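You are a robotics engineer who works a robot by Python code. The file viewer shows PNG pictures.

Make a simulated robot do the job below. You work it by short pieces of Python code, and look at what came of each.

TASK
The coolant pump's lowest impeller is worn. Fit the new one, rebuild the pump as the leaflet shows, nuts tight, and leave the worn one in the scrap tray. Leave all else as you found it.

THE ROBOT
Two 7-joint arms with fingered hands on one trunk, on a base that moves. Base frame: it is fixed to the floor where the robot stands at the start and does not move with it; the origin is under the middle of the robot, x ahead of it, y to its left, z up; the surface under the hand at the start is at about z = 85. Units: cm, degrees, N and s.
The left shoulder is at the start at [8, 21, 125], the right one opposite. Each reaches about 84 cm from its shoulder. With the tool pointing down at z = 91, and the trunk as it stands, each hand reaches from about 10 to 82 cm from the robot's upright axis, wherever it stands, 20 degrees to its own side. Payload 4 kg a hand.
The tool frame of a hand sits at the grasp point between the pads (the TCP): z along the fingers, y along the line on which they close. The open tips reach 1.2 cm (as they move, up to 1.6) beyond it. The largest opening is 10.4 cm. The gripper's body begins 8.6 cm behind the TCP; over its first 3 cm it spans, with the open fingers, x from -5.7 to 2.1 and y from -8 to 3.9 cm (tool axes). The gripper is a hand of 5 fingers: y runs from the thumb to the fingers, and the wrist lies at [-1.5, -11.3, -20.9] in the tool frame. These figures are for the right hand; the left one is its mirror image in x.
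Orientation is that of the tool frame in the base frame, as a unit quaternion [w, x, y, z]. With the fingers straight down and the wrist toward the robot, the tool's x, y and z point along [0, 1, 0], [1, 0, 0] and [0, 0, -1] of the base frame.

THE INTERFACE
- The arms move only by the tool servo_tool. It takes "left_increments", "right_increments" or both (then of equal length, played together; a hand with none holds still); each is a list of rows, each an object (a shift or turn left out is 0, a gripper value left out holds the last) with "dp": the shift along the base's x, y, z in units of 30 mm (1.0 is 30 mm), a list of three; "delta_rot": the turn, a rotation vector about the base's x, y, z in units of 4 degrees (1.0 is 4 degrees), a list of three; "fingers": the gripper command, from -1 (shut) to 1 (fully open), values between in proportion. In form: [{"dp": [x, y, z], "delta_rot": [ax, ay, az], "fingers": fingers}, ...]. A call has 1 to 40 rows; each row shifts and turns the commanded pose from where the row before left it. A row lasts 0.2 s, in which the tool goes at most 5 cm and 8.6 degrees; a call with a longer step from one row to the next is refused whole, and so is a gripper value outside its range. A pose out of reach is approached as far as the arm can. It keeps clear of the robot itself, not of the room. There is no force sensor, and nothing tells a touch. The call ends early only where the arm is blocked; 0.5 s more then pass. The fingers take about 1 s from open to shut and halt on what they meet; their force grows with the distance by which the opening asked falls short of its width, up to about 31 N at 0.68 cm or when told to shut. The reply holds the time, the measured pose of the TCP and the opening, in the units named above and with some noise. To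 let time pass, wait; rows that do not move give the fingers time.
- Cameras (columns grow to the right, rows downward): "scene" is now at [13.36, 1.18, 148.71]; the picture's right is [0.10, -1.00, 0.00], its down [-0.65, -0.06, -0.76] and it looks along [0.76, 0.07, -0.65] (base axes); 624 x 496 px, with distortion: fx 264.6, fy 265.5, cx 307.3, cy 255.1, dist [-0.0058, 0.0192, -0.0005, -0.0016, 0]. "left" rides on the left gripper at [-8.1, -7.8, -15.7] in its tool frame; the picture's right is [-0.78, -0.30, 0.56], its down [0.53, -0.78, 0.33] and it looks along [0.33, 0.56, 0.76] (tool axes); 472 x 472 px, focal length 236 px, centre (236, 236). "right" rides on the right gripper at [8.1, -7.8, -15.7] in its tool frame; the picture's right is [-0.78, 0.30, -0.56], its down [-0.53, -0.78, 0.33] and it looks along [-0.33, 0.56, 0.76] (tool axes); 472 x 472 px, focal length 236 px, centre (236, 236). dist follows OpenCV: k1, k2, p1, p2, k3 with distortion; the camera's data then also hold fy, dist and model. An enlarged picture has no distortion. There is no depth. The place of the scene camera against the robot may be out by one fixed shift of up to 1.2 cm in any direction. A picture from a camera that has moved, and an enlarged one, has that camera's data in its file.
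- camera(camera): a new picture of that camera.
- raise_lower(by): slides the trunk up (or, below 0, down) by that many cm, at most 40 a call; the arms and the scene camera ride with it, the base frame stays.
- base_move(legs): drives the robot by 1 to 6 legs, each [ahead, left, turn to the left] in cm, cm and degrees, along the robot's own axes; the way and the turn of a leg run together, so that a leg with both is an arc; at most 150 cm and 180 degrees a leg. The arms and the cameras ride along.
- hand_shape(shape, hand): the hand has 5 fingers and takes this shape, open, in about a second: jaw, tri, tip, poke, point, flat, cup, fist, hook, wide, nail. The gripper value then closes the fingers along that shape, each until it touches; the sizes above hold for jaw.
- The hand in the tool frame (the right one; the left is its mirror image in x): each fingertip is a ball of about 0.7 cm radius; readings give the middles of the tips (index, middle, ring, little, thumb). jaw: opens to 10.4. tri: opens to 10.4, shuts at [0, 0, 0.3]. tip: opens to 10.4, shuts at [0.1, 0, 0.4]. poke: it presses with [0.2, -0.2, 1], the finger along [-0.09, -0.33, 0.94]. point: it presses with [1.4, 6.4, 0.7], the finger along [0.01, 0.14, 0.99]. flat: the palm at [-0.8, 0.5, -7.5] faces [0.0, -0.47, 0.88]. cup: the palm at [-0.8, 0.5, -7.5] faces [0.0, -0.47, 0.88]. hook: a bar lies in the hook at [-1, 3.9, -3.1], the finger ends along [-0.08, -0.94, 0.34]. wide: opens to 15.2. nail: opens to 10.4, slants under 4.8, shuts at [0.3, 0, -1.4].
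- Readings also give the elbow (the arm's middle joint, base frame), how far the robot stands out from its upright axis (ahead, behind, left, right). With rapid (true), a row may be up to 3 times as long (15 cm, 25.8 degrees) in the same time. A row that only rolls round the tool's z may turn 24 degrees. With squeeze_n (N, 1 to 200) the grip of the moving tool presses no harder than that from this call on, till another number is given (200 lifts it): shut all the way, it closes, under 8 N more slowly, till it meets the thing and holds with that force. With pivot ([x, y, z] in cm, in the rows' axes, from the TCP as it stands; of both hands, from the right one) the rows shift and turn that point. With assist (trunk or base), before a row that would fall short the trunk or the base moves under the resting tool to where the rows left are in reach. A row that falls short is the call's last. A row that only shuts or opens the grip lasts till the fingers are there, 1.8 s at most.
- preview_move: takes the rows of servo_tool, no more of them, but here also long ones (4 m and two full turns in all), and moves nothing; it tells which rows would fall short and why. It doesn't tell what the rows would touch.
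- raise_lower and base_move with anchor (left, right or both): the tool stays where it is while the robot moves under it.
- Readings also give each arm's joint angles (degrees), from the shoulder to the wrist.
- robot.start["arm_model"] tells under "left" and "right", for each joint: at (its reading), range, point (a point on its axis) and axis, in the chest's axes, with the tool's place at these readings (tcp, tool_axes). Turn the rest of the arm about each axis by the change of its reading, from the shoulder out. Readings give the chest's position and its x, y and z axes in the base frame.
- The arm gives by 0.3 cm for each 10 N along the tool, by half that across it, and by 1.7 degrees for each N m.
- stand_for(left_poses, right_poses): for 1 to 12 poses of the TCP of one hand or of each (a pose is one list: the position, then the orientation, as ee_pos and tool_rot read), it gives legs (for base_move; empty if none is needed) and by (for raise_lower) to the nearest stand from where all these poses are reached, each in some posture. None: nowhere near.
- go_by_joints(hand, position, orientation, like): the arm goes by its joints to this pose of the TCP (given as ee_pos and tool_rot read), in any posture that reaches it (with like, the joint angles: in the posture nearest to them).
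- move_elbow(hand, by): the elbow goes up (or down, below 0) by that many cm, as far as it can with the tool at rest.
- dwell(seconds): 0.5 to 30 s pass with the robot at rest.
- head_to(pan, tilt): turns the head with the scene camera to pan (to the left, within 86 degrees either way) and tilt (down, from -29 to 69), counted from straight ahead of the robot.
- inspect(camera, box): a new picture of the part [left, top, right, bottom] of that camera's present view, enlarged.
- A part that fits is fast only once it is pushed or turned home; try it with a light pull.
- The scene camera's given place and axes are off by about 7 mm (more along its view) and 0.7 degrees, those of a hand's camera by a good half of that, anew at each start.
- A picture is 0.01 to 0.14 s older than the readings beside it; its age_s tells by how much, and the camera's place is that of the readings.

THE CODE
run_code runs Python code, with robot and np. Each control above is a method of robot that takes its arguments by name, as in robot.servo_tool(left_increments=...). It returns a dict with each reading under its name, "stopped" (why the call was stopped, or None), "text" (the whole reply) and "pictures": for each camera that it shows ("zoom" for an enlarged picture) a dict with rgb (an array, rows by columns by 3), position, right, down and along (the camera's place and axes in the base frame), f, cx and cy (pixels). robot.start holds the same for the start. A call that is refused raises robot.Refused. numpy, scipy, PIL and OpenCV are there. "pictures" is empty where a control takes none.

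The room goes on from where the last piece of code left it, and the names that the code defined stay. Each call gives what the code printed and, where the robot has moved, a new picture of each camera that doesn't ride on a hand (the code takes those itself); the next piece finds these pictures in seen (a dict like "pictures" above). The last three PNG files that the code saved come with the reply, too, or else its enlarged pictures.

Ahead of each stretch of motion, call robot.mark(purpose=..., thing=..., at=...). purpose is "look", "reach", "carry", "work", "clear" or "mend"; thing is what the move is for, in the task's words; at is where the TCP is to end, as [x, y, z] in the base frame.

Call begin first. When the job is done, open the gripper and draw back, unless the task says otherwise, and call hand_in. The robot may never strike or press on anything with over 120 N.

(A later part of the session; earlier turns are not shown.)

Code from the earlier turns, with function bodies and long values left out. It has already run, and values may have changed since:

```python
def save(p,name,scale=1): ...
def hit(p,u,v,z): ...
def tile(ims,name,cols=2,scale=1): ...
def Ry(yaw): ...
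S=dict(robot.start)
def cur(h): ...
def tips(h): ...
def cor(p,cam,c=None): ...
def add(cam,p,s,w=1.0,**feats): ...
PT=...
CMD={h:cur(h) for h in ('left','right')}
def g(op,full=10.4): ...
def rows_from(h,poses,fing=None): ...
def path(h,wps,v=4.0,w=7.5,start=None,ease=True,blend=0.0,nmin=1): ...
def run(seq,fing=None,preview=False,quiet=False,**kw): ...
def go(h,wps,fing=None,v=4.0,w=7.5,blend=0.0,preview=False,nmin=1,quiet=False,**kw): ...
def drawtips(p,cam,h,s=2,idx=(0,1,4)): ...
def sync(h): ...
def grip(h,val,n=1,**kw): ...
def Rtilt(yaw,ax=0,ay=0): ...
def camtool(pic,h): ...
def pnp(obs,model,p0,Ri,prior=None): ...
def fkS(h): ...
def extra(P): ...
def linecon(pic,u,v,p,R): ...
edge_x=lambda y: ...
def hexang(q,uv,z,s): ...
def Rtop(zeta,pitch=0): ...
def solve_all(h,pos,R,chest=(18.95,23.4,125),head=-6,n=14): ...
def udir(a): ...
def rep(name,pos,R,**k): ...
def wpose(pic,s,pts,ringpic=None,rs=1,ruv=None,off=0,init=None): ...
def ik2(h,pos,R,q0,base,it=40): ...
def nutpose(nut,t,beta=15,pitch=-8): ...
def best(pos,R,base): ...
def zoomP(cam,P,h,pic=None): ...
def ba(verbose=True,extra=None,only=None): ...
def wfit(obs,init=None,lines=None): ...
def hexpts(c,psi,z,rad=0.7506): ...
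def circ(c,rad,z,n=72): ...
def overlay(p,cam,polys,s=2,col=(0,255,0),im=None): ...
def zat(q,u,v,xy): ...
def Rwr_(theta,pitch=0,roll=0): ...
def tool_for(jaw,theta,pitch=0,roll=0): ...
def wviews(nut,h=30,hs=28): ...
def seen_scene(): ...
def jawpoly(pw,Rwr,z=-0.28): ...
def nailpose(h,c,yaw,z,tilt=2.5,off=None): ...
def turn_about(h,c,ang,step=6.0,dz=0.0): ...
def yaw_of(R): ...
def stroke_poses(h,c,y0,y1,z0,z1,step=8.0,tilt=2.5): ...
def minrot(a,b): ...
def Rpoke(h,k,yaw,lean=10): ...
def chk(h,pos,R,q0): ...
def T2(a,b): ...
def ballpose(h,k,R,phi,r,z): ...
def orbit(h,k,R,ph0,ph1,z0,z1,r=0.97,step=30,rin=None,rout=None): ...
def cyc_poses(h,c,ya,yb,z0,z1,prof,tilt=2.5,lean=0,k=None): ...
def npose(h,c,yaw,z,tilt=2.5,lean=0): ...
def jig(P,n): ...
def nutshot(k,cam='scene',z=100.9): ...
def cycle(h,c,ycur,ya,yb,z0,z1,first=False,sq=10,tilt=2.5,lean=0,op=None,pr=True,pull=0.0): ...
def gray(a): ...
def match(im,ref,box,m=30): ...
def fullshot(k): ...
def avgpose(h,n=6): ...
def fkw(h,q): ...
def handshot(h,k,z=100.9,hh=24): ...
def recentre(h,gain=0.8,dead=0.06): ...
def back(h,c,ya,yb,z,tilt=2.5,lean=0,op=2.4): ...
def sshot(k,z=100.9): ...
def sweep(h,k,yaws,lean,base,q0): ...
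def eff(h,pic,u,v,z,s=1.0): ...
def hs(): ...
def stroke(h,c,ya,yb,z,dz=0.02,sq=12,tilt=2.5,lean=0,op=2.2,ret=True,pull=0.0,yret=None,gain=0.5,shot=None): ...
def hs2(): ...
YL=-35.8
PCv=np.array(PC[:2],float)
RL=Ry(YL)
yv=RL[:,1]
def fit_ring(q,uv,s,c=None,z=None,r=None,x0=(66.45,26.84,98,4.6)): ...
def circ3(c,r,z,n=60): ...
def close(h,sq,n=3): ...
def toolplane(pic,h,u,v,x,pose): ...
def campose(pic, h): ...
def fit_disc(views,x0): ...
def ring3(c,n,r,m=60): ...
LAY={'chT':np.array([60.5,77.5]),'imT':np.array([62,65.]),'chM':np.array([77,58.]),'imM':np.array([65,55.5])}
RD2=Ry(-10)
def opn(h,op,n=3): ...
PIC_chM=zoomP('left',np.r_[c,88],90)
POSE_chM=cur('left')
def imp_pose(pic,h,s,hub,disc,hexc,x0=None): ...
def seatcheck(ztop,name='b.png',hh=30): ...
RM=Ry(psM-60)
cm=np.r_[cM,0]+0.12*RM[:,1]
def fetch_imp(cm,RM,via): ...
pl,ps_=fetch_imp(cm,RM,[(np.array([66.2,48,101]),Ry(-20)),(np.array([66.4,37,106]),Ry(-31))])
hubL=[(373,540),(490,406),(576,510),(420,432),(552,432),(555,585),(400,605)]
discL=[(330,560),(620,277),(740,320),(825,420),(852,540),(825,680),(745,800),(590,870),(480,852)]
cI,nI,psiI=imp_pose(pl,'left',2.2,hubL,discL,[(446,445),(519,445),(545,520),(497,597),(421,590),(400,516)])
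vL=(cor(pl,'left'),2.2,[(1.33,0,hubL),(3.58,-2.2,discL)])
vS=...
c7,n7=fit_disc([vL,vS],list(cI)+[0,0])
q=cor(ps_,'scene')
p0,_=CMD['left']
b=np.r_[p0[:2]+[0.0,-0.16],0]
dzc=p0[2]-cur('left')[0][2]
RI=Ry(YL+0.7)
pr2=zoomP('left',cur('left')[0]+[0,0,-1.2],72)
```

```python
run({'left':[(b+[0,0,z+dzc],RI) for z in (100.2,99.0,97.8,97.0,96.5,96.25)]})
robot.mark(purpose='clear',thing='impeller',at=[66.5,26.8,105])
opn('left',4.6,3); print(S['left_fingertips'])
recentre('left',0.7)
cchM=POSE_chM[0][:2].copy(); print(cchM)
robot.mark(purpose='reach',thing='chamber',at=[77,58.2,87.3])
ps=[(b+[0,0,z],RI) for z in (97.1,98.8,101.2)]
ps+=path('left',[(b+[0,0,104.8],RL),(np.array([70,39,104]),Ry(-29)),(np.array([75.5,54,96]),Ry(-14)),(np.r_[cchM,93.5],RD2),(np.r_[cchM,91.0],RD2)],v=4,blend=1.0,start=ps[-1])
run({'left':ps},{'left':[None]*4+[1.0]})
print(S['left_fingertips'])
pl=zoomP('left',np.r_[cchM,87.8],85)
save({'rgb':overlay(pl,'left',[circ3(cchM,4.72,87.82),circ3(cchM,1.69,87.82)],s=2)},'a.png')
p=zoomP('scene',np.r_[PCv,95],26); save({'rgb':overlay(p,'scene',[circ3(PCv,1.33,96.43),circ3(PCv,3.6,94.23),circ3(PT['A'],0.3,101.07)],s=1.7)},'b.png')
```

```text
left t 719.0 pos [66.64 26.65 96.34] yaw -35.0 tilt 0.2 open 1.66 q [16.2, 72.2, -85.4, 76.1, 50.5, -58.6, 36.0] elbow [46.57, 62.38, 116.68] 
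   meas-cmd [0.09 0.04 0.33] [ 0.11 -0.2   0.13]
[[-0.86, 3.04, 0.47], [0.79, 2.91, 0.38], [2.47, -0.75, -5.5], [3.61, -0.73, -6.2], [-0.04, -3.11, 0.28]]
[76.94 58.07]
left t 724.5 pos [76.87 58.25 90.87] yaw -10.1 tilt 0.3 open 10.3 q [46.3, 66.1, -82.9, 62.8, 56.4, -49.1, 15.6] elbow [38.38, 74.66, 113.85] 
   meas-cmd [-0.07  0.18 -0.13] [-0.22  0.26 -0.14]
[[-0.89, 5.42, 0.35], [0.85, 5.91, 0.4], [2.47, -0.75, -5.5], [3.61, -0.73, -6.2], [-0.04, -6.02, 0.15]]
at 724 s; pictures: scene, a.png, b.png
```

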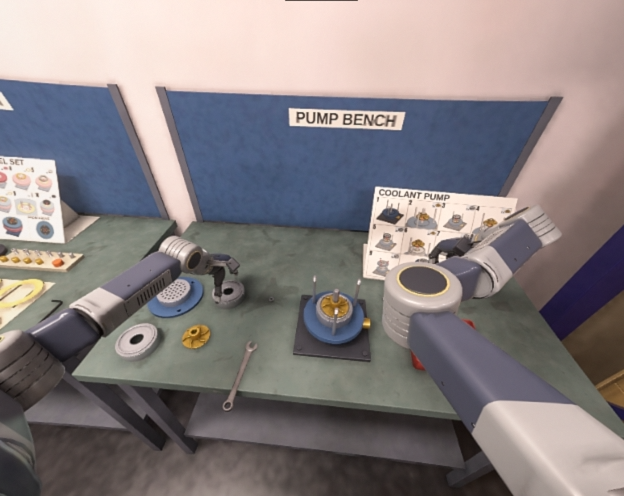

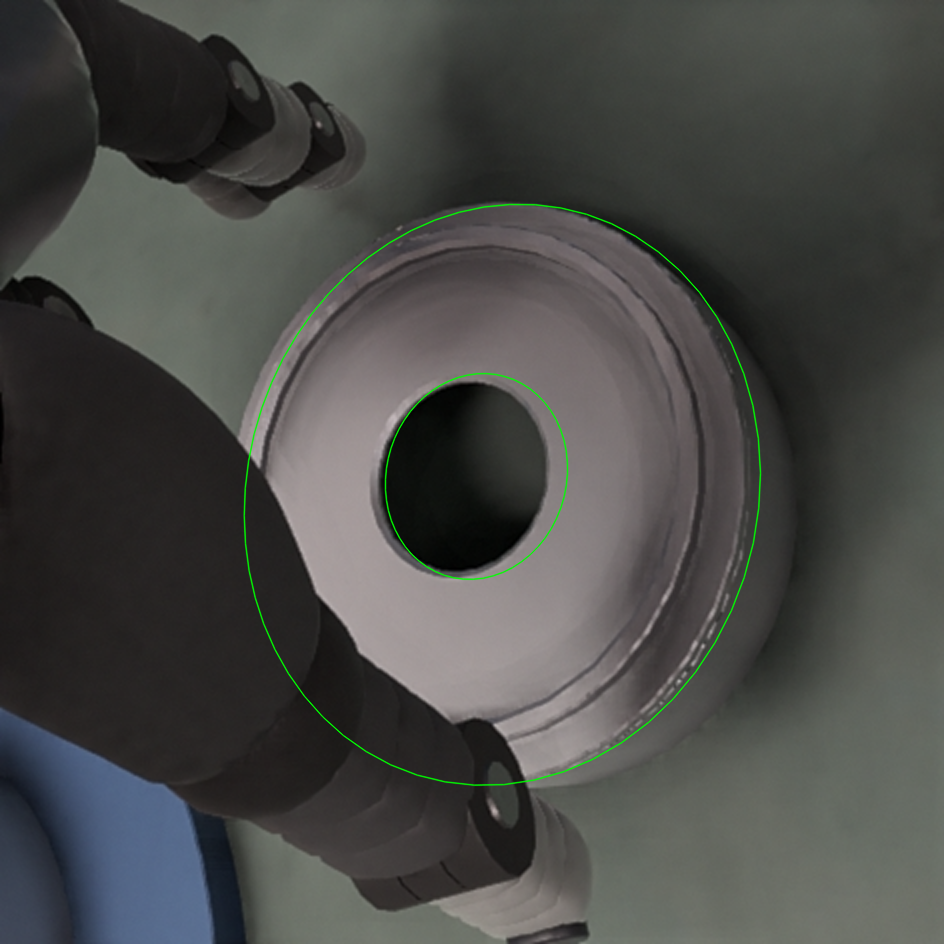

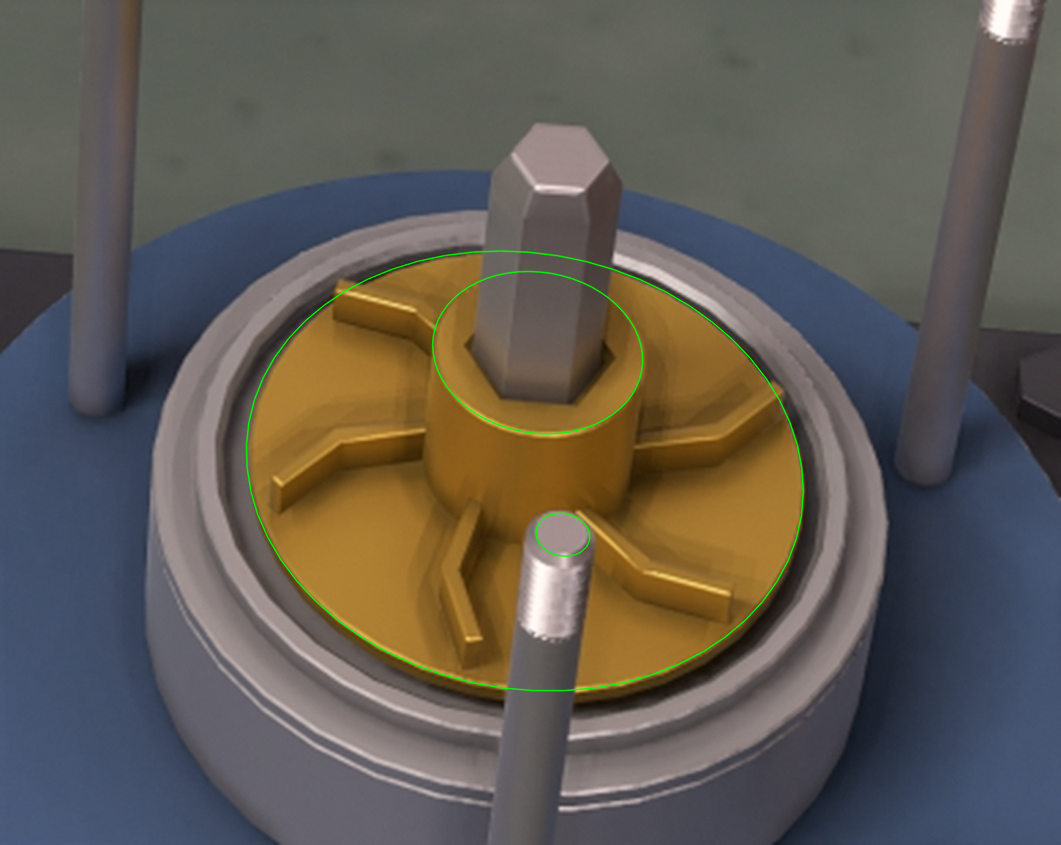

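```python
cx,nx=fit_disc([(cor(pl,'left'),2,[(4.72,0,[(238,437),(300,312),(400,228),(500,202),(620,228),(700,305),(745,440),(735,560),(690,665),(600,750)]),(1.69,0,[(370,480),(465,373),(551,465),(455,579)])])],[77,58,87.8,0,0])
def fetch_ch(c,ztop,RG,via,yoff=0.15):
    recentre('left',0.9,0)
    g_=np.r_[c[:2],0]+yoff*RG[:,1]
    run({'left':[(g_+[0,0,ztop-0.5+d],RG) for d in (2.8,1.6,0.7,0.2,0)]})
    e=cur('left')[0]-CMD['left'][0]; print(S['left_fingertips'])
    if abs(e[2])>0.15: 
        recentre('left',0.8); run({'left':[(g_+[0,0,ztop-0.5],RG)]})
    close('left',25,7); print(S['left_opening'],S['left_fingertips'],cur('left')[0]-CMD['left'][0])
    robot.mark(purpose='carry',thing='chamber',at=[66.5,26.8,103.9])
    p0,_=CMD['left']; a=zoomP('left',np.r_[c[:2],ztop],90)
    run({'left':[(p0+[0,0,d],RG) for d in (0.15,0.5,1.0)]},quiet=True); print(S['left_opening'],S['left_fingertips'])
    if S['left_opening']<8.4: print('lost'); return None,None
    c2=np.r_[PCv,0]+yoff*yv
    ps=path('left',[(p0+[0,0,6],RG)]+via+[(c2+[0,0,105.6],RL),(c2+[0,0,103.9],RL)],v=3.3,w=5,blend=1.0)
    run({'left':ps}); print(S['left_opening'],S['left_fingertips'])
    pl=zoomP('left',cur('left')[0]+[0,0,-0.5],90); save(pl,'a.png',2.2)
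    ps_=zoomP('scene',cur('left')[0]+[0,0,-1.5],32); save(ps_,'b.png',1.7)
    return pl,ps_
cx2=fit_ring(cor(pl,'left'),[(238,437),(300,312),(400,228),(500,202),(620,228),(700,305),(745,440),(735,560),(690,665),(600,750)],2,z=87.82,x0=(77,58,0,4.7)); print(cx2)
pl,ps_=fetch_ch((cx[:2]+cx2[0][0])/2,87.84,RD2,[(np.array([74,50,100]),Ry(-18)),(np.array([69,37,105.5]),Ry(-30))])
```

```text
centre [76.87 58.13 88.34] normal [ 0.03 -0.    1.  ] tilt 1.6 toward -7.8 rms 0.018
((array([77.11, 58.26]), 87.82, np.float64(4.798692436029507)), array([ 0.03, -0.03, -0.02, -0.01,  0.05,  0.02, -0.02, -0.03,  0.02, -0.  ]))
left t 726.5 pos [77.27 58.19 87.36] yaw -10.1 tilt 0.2 open 10.11 q [44.4, 63.6, -84.3, 58.0, 56.0, -44.5, 14.2] elbow [38.63, 73.47, 112.59] 
   meas-cmd [0.13 0.02 0.02] [-0.15  0.18 -0.14]
[[-0.88, 5.91, 0.32], [0.85, 5.91, 0.4], [2.47, -0.75, -5.5], [3.61, -0.73, -6.2], [-0.04, -6.02, 0.15]]
8.9 [[-0.9, 4.88, 0.39], [0.95, 5.09, 0.49], [2.51, -0.65, -6.42], [3.61, -0.77, -6.9], [-0.09, -5.48, 0.26]] [0.1  0.   0.04]
8.71 [[-0.9, 4.58, 0.42], [0.94, 4.73, 0.37], [2.56, -0.47, -6.56], [3.73, -0.63, -6.97], [0.0, -5.21, 0.44]]
left t 733.9 pos [ 66.69  26.47 103.93] yaw -35.7 tilt 0.2 open 0.02 q [15.9, 80.2, -79.4, 78.0, 58.5, -66.4, 33.1] elbow [47.66, 62.4, 120.63] 
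   meas-cmd [ 0.12 -0.28  0.03] [ 0.15 -0.05  0.06]
0.02 [[-0.77, 0.02, 0.26], [0.97, -0.55, -0.3], [2.55, -0.52, -6.65], [3.72, -0.58, -7.12], [-0.13, 1.2, -0.28]]
at 734 s; pictures: scene, a.png, b.png
```

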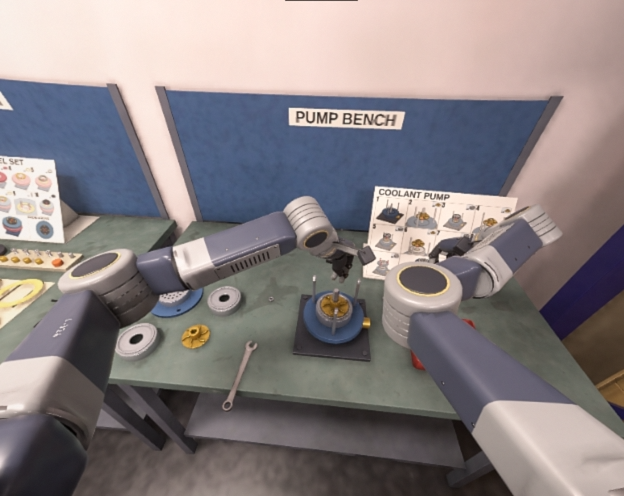

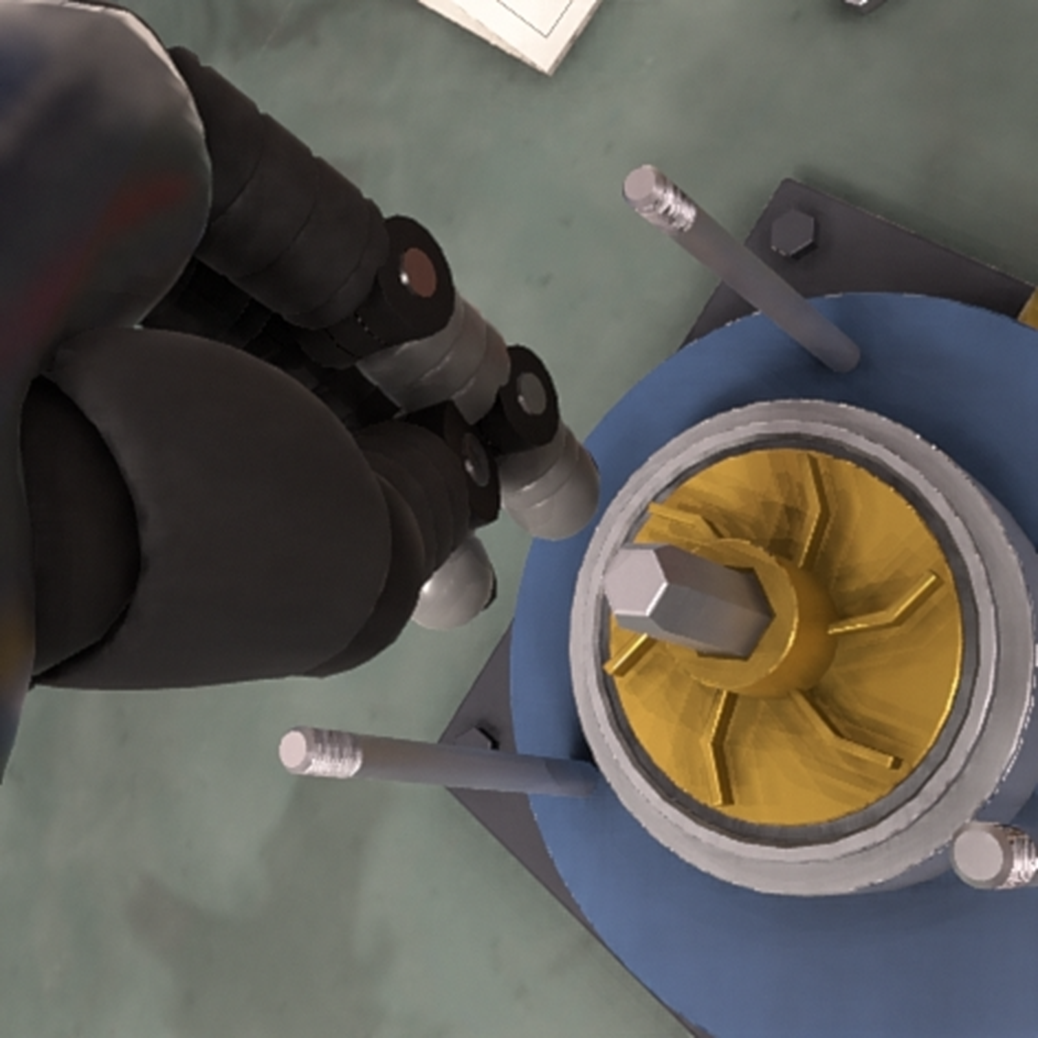

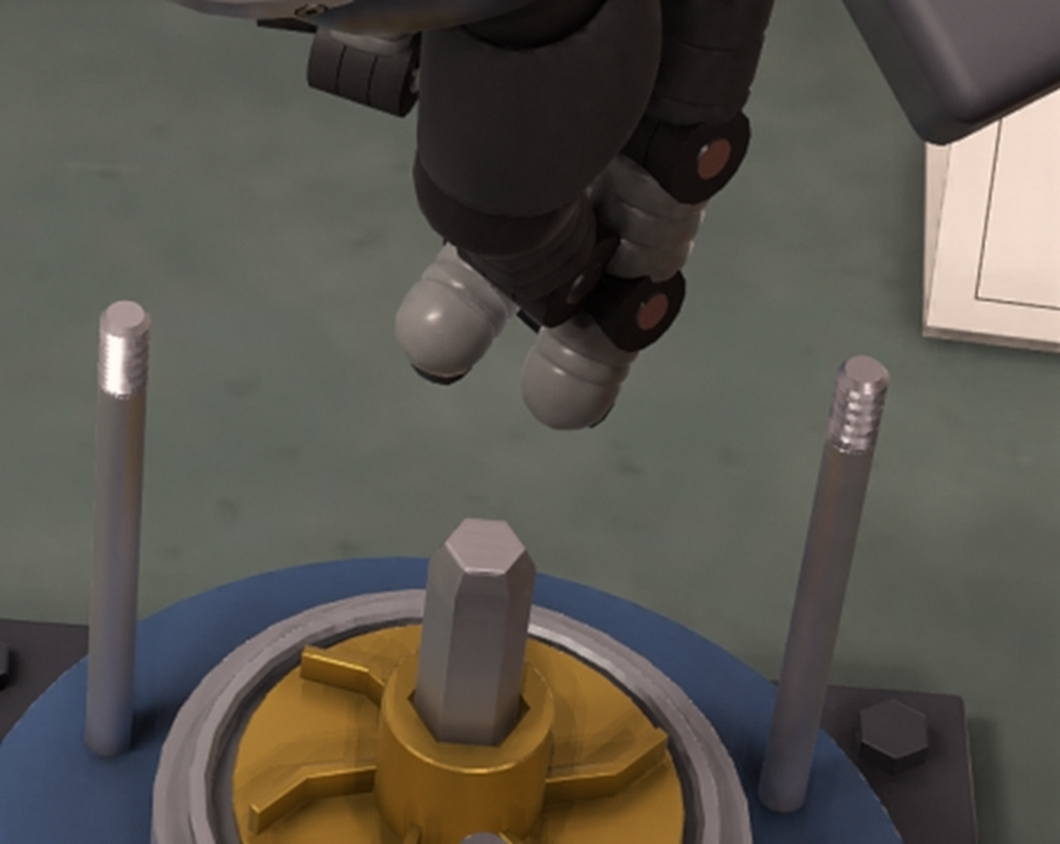

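```python
zc1=zoomP('scene',[74.5,58.5,87],22); zc2=zoomP('scene',np.r_[LAY['chT'],87],26)
tile([zc1,zc2],'a.png',2,1.4)
save(PIC_chM,'b.png',2)
```

```text
at 734 s; pictures: a.png, b.png
```

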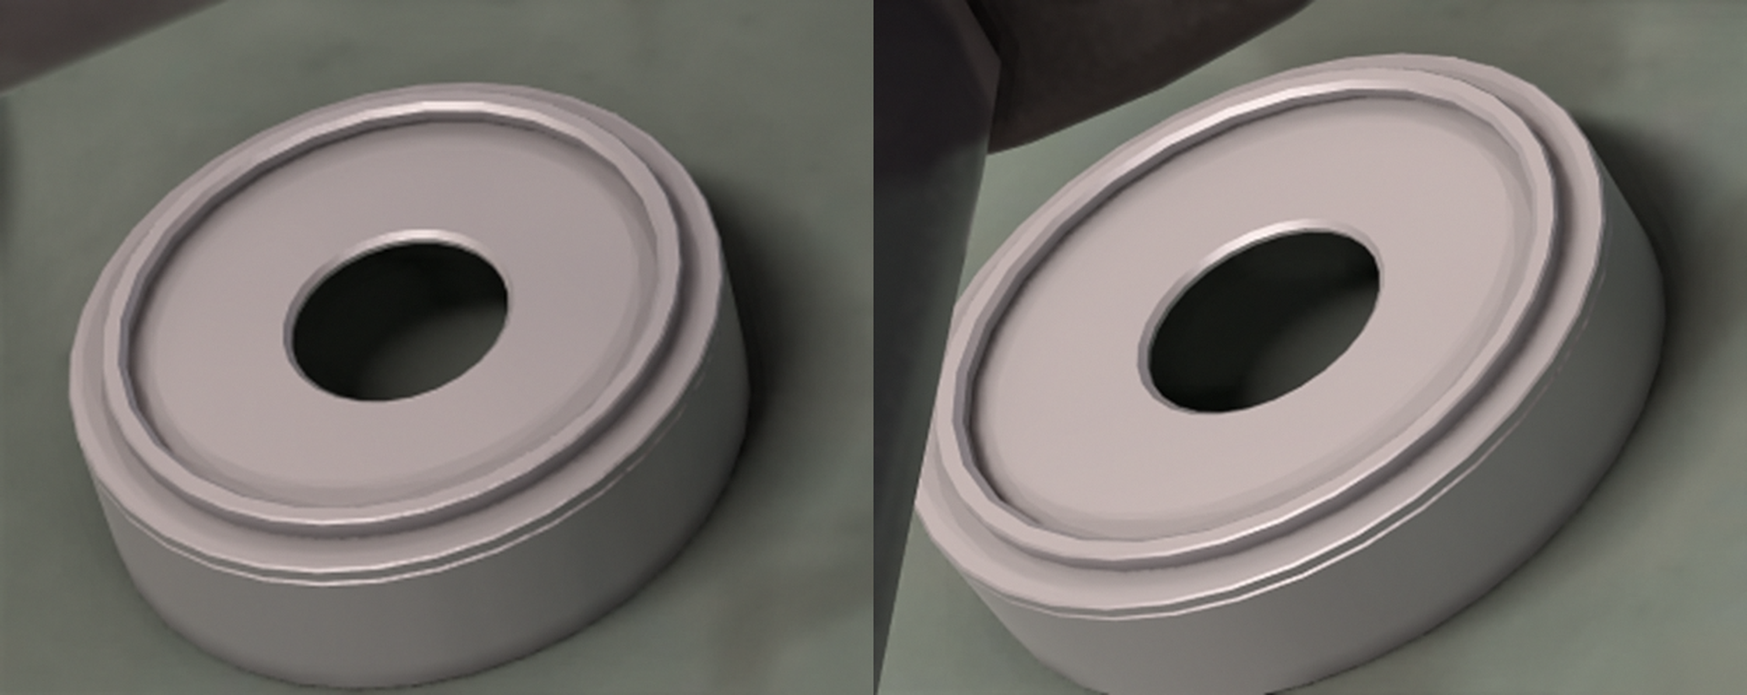

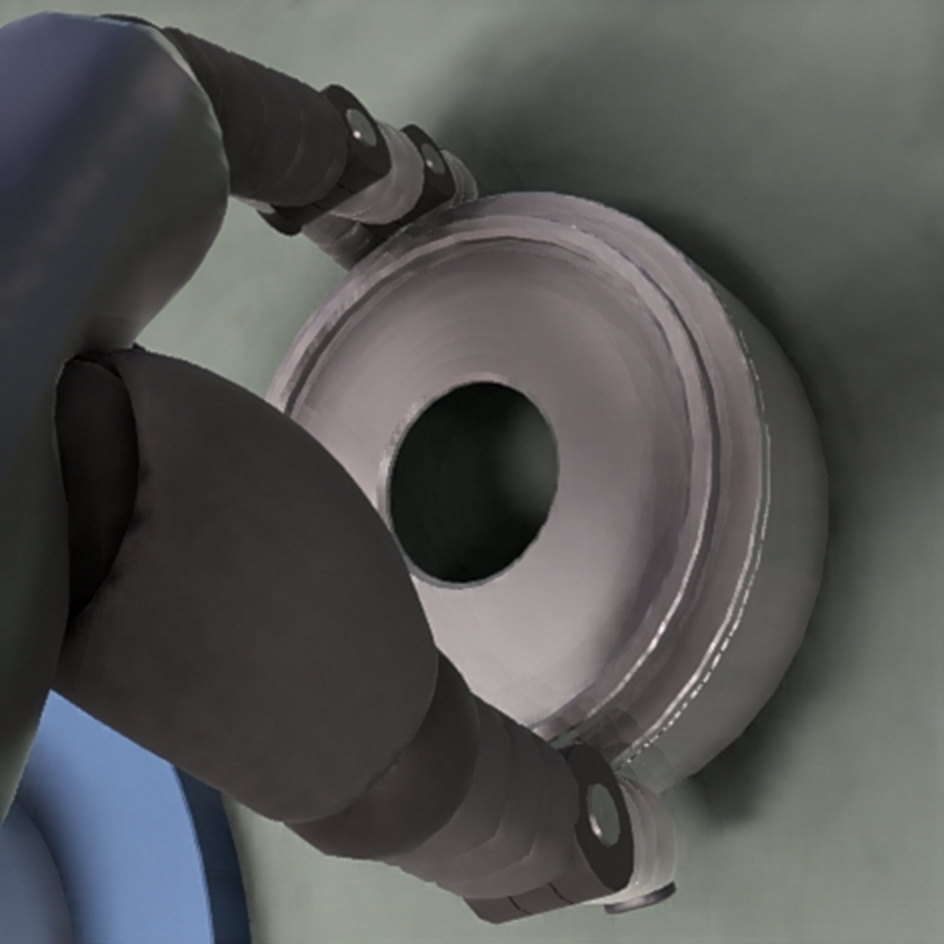

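```python
f1=fit_ring(cor(zc1,'scene'),[(283,340),(420,229),(511,300),(380,403),(330,260),(480,355)],1.4,z=87.84,x0=(74,58,0,1.7))
f1b=fit_ring(cor(zc1,'scene'),[(70,385),(200,160),(465,83),(660,150),(721,265),(600,485),(330,574),(150,520)],1.4,z=87.84,x0=(74,58,0,4.7))
o=np.array([873.6,0])
f2=fit_ring(cor(zc2,'scene'),np.array([(1137,355),(1320,219),(1385,275),(1215,414),(1200,260),(1330,365)])-o,1.4,z=87.84,x0=(60,77,0,1.7))
print(f1,f1b,f2,sep='\n')
cchM=(f1[0][0]+f1b[0][0])/2; cchT=f2[0][0]
robot.mark(purpose='mend',thing='chamber',at=[*cchM.round(1),87.3])
recentre('left',0.7)
ps=path('left',[(np.array([69,39,104.3]),Ry(-29)),(np.r_[cchM+[-1,-4],96],Ry(-14)),(np.r_[cchM,93.5],RD2),(np.r_[cchM,91.0],RD2)],v=3.5,blend=1.0)
run({'left':ps},{'left':[1.0]})
print(S['left_fingertips'])
pl=zoomP('left',np.r_[cchM,87.8],85)
save({'rgb':overlay(pl,'left',[circ3(cchM,4.75,87.84),circ3(cchM,1.69,87.84)],s=2)},'a.png')
```

```text
((array([74.4 , 58.88]), 87.84, np.float64(1.6749467470233914)), array([-0.01,  0.03,  0.01,  0.04, -0.02, -0.04]))
((array([74.37, 58.86]), 87.84, np.float64(4.793158873900789)), array([-0.05,  0.13, -0.01, -0.09, -0.01,  0.09,  0.03, -0.09]))
((array([60.73, 78.27]), 87.84, np.float64(1.6911297439922155)), array([ 0.  , -0.01,  0.01,  0.  ,  0.  , -0.01]))
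left t 737.6 pos [74.41 58.78 91.05] yaw -10.0 tilt 0.3 open 10.42 q [51.4, 65.5, -85.0, 70.0, 54.4, -50.6, 18.4] elbow [36.58, 76.01, 113.3] 
   meas-cmd [ 0.03 -0.09  0.05] [-0.06  0.25  0.02]
[[-0.91, 5.91, 0.28], [0.88, 5.91, 0.41], [2.49, -0.7, -5.53], [3.74, -0.82, -6.18], [-0.04, -6.06, 0.3]]
at 738 s; pictures: scene, a.png
```

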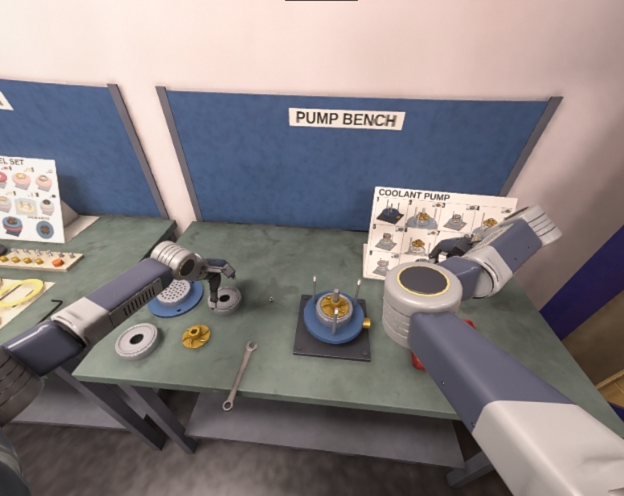

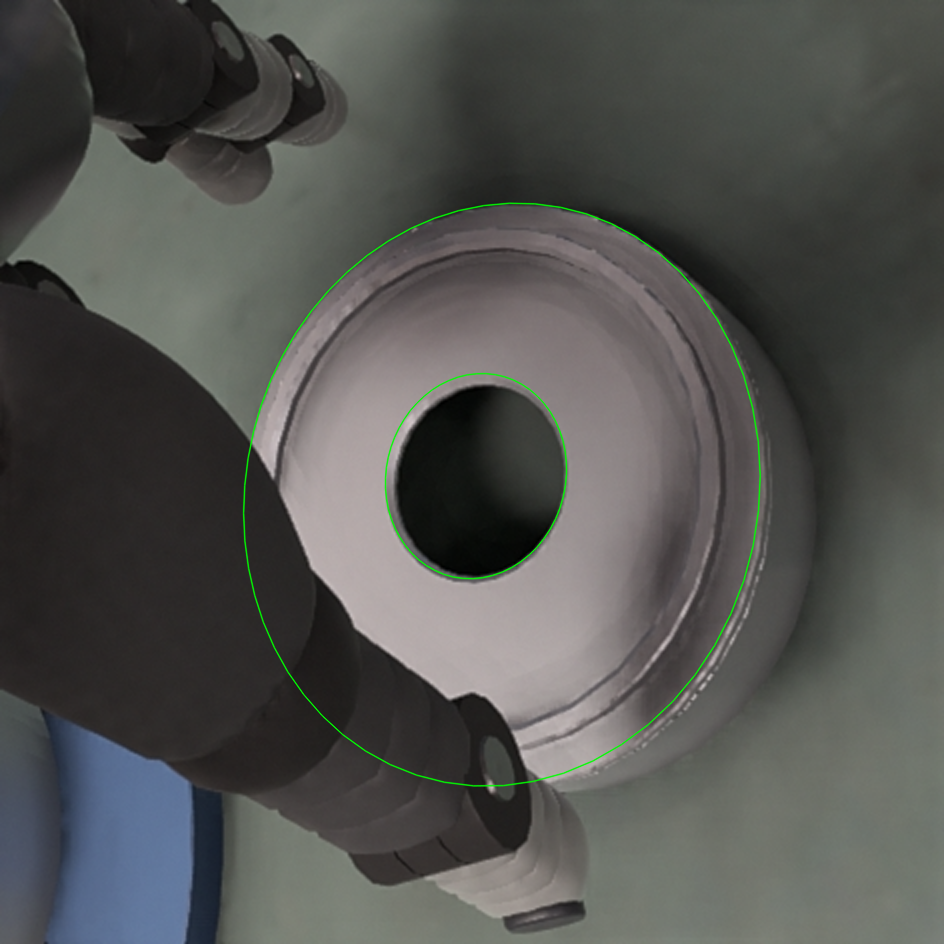

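```python
import inspect
sc=robot.camera(camera='scene')['pictures']['scene']; save(sc,'s.png',2)
pl=zoomP('left',np.r_[cchM[:2],87.84],90)
im=overlay(pl,'left',[circ3(cchM,4.72,87.84),circ3(cchM,1.69,87.84+0.33)],s=2); save({'rgb':im},'a.png')
print(cur('left'),CMD['left'],S['left_fingertips'],cchM)
```

```text
(array([74.41, 58.78, 91.05]), array([[ 0.17,  0.98, -0.  ],
       [ 0.98, -0.17, -0.  ],
       [-0.  , -0.  , -1.  ]])) (array([74.38, 58.87, 91.  ]), array([[ 0.17,  0.98,  0.  ],
       [ 0.98, -0.17,  0.  ],
       [ 0.  ,  0.  , -1.  ]])) [[-0.91, 5.91, 0.28], [0.88, 5.91, 0.41], [2.49, -0.7, -5.53], [3.74, -0.82, -6.18], [-0.04, -6.06, 0.3]] [74.38 58.87]
at 738 s; pictures: s.png, a.png
```

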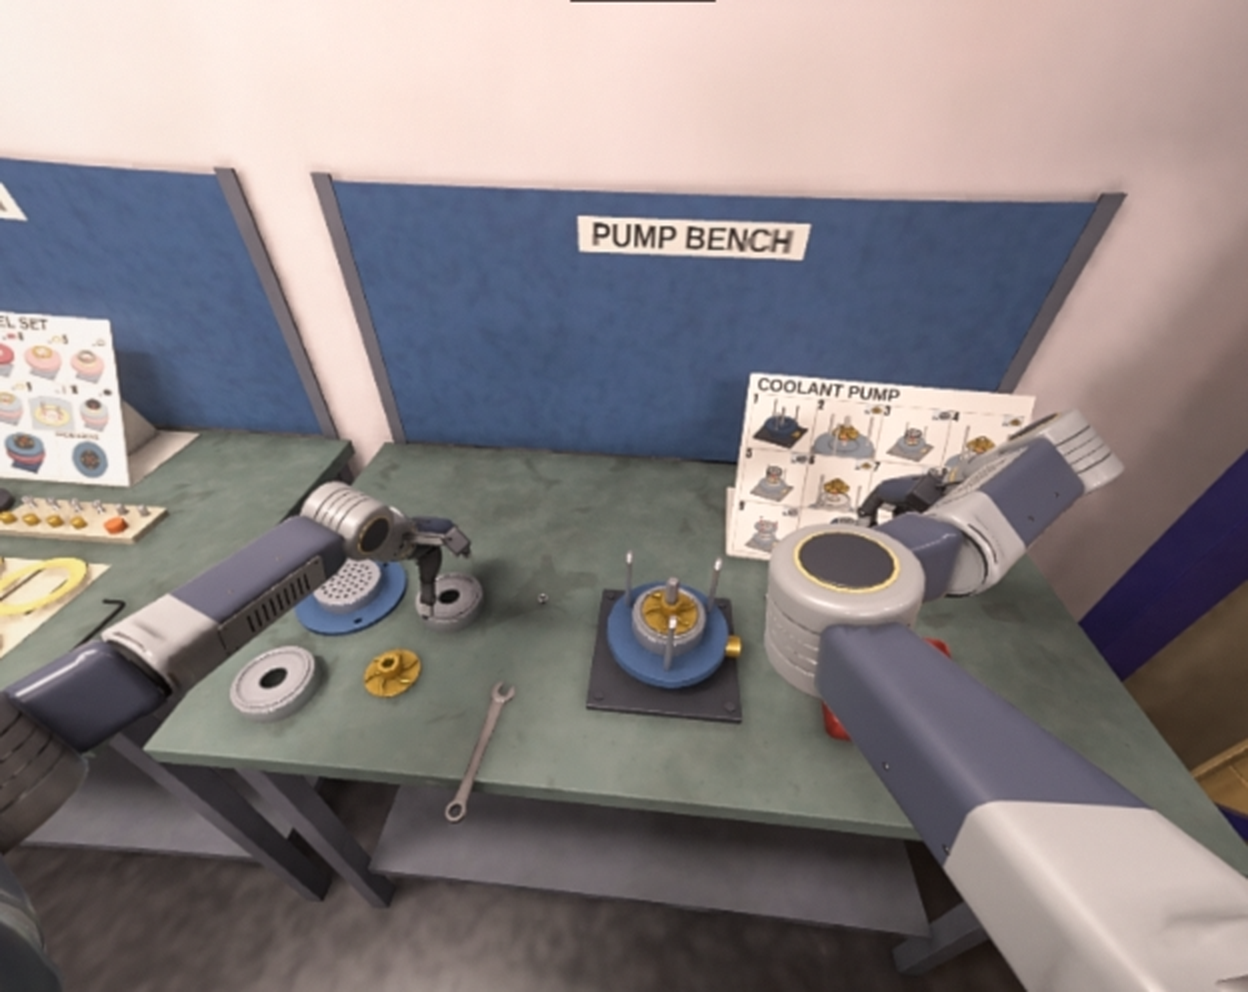

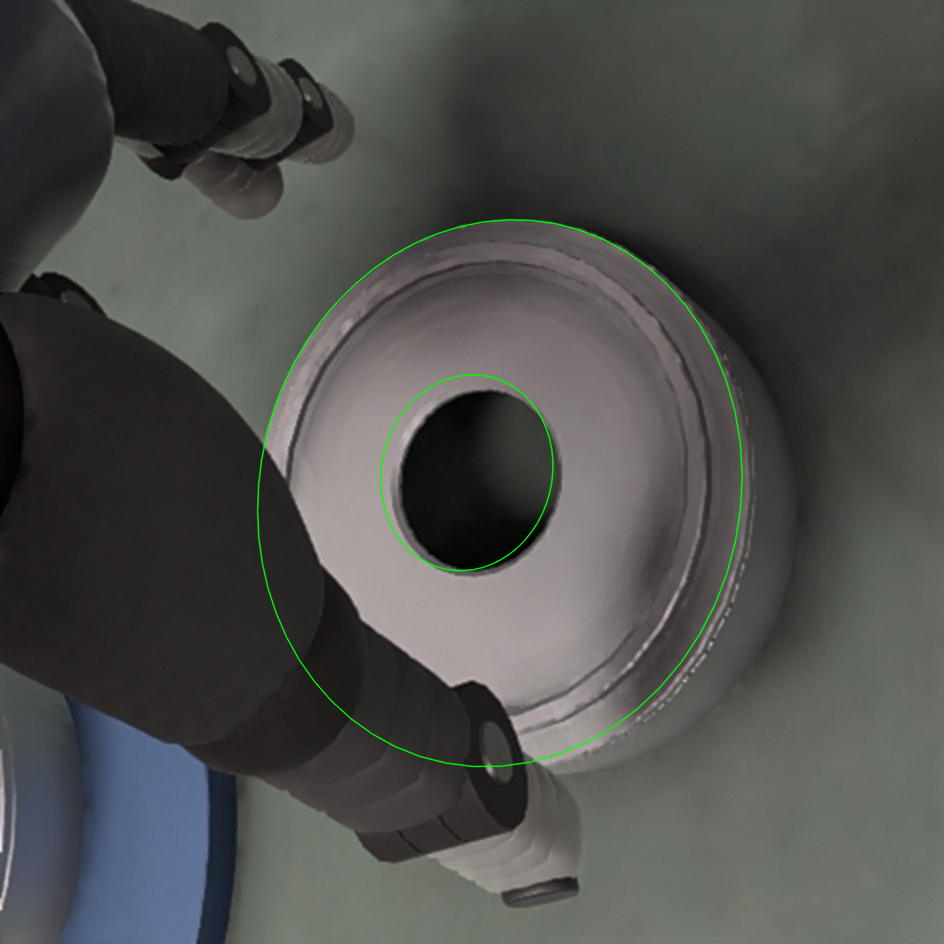

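```python
robot.mark(purpose='reach',thing='middle chamber',at=[74.4,58.9,87.35])
recentre('left',0.9,0)
g_=np.r_[cchM[:2],0]
run({'left':[(g_+[0,0,87.36+d],RD2) for d in (2.6,1.4,0.6,0.15,0)]})
print(S['left_fingertips'])
e=cur('left')[0]-CMD['left'][0]; print(e)
close('left',25,7); print(S['left_opening'],S['left_fingertips'],cur('left')[0]-CMD['left'][0])
pl=zoomP('left',np.r_[cchM[:2],87.84],90)
im=overlay(pl,'left',[circ3(cchM,4.72,87.84),circ3(cchM,1.69,87.84)],s=2); save({'rgb':im},'a.png')
```

```text
left t 739.1 pos [74.47 58.82 87.2 ] yaw -10.0 tilt 0.3 open 10.42 q [50.9, 62.5, -87.1, 66.6, 53.0, -46.0, 17.6] elbow [36.39, 75.87, 111.74] 
   meas-cmd [ 0.09 -0.05 -0.16] [-0.06  0.25  0.02]
[[-0.91, 5.91, 0.28], [0.88, 5.91, 0.41], [2.49, -0.7, -5.53], [3.74, -0.82, -6.18], [-0.04, -6.06, 0.3]]
[ 0.09 -0.05 -0.16]
8.96 [[-0.85, 5.2, 0.39], [0.83, 5.25, 0.39], [2.48, -0.51, -6.41], [3.67, -0.53, -7.03], [-0.12, -5.3, 0.3]] [ 0.07 -0.05 -0.14]
at 742 s; pictures: scene, a.png
```

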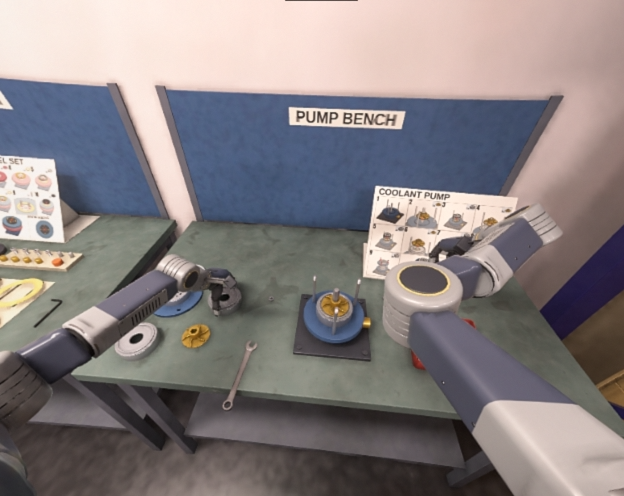

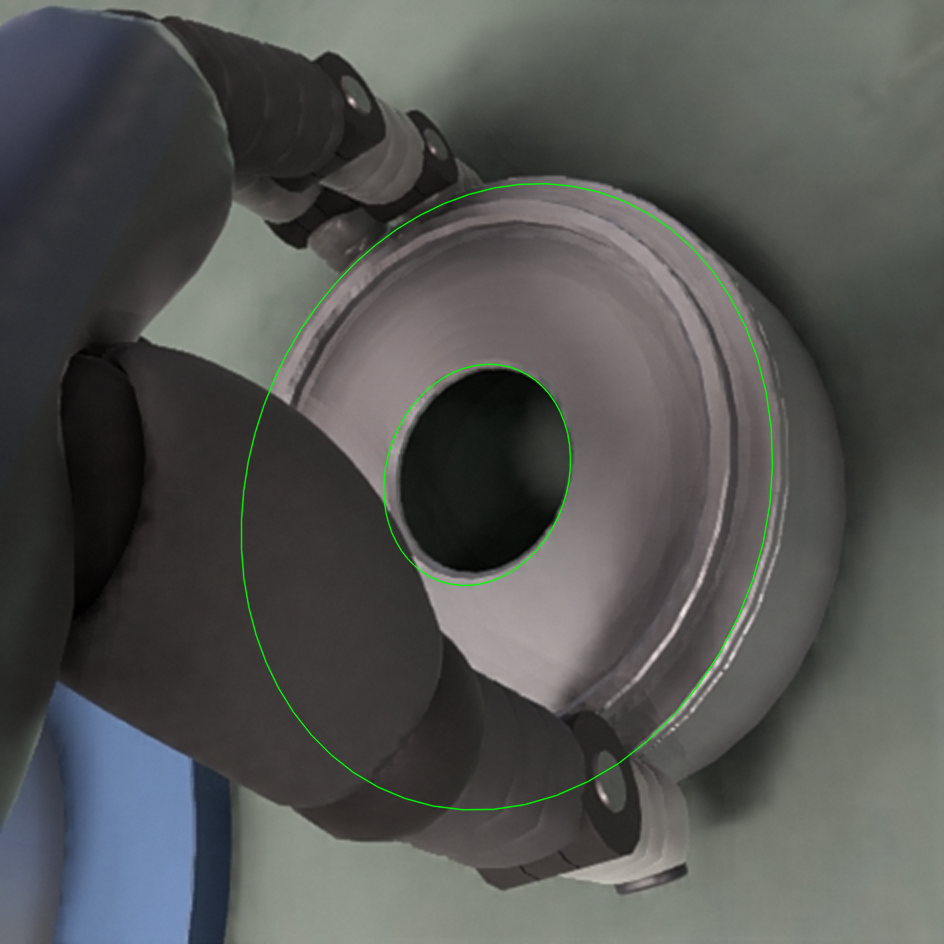

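```python
def tsum(h='left'):
    t=np.array(S[h+'_fingertips']); return (t[0,1]+t[1,1])/2-t[4,1]
robot.mark(purpose='carry',thing='middle chamber',at=[66.5,26.8,103.9])
s0=tsum(); p0,_=CMD['left']
run({'left':[(p0+[0,0,d],RD2) for d in (0.12,0.4,0.8)]},quiet=True); print(S['left_opening'],S['left_fingertips'],s0,tsum())
if tsum()>s0-0.15:
    c2=np.r_[PCv,0]
    ps=path('left',[(p0+[0,0,6],RD2),(np.array([74,50,100.]),Ry(-20)),(np.array([69,37,105.5]),Ry(-30)),(c2+[0,0,105.6],RL),(c2+[0,0,103.9],RL)],v=3.3,w=5,blend=1.0)
    run({'left':ps}); print(S['left_opening'],S['left_fingertips'])
pl=zoomP('left',cur('left')[0]+[0,0,-0.5],90); save(pl,'a.png',2.2)
ps_=zoomP('scene',cur('left')[0]+[0,0,-1.5],32); save(ps_,'b.png',1.7)
```

```text
8.95 [[-0.85, 5.2, 0.39], [0.83, 5.25, 0.39], [2.48, -0.34, -6.55], [3.75, -0.44, -7.04], [-0.01, -5.12, 0.33]] 10.524999999999999 10.344999999999999
at 743 s; pictures: scene, a.png, b.png
```

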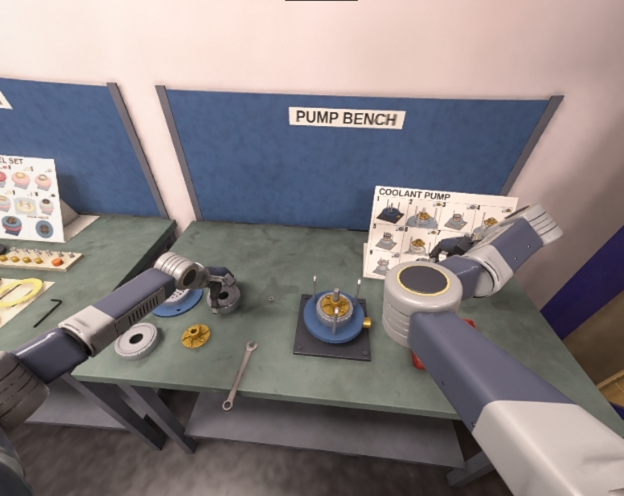

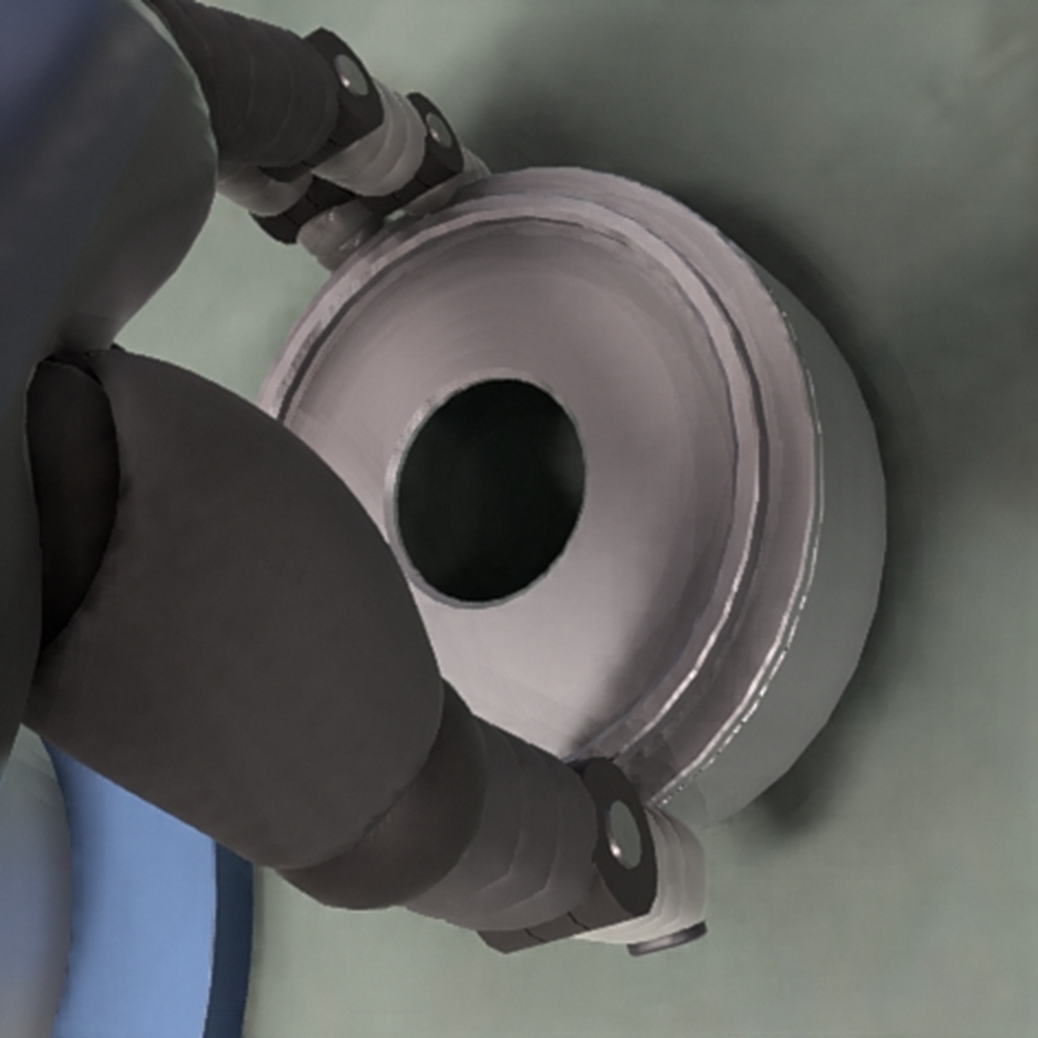

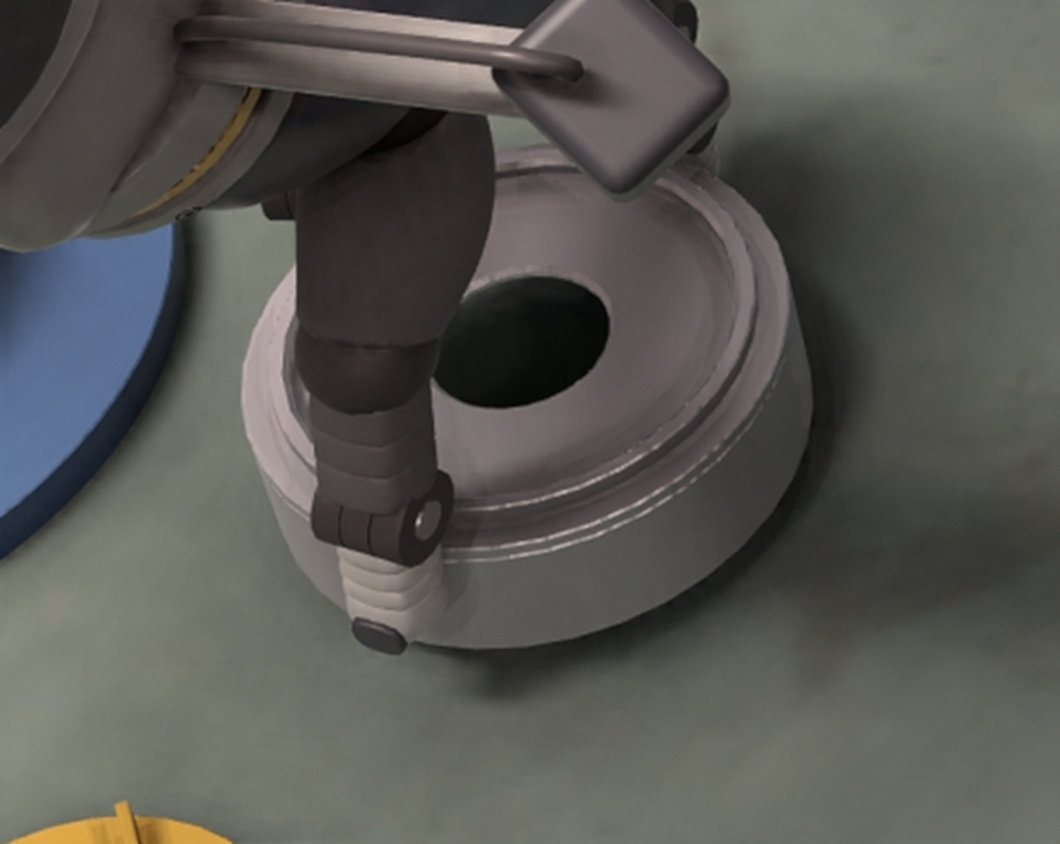

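```python
print(cur('left'))
p,R=cur('left')
for dz in (0,):
    im=overlay(pl,'left',[circ3(cchM,4.72,87.84),circ3(cchM,1.69,87.84)],s=2.2,col=(255,0,0))
    im=overlay(pl,'left',[circ3(cchM,4.72,87.84+p[2]-87.22),circ3(cchM,1.69,87.84+p[2]-87.22)],s=2.2,im=im)
save({'rgb':im},'a.png')
im=overlay(ps_,'scene',[circ3(cchM,4.72,87.84),circ3(cchM,4.75,85.02)],s=1.7,col=(255,0,0))
im=overlay(ps_,'scene',[circ3(cchM,4.72,87.84+p[2]-87.22),circ3(cchM,4.75,85.02+p[2]-87.22)],s=1.7,im=im)
save({'rgb':im},'b.png')
```

```text
(array([74.36, 59.02, 88.07]), array([[ 0.17,  0.98, -0.  ],
       [ 0.98, -0.17, -0.  ],
       [-0.  , -0.  , -1.  ]]))
at 743 s; pictures: a.png, b.png
```

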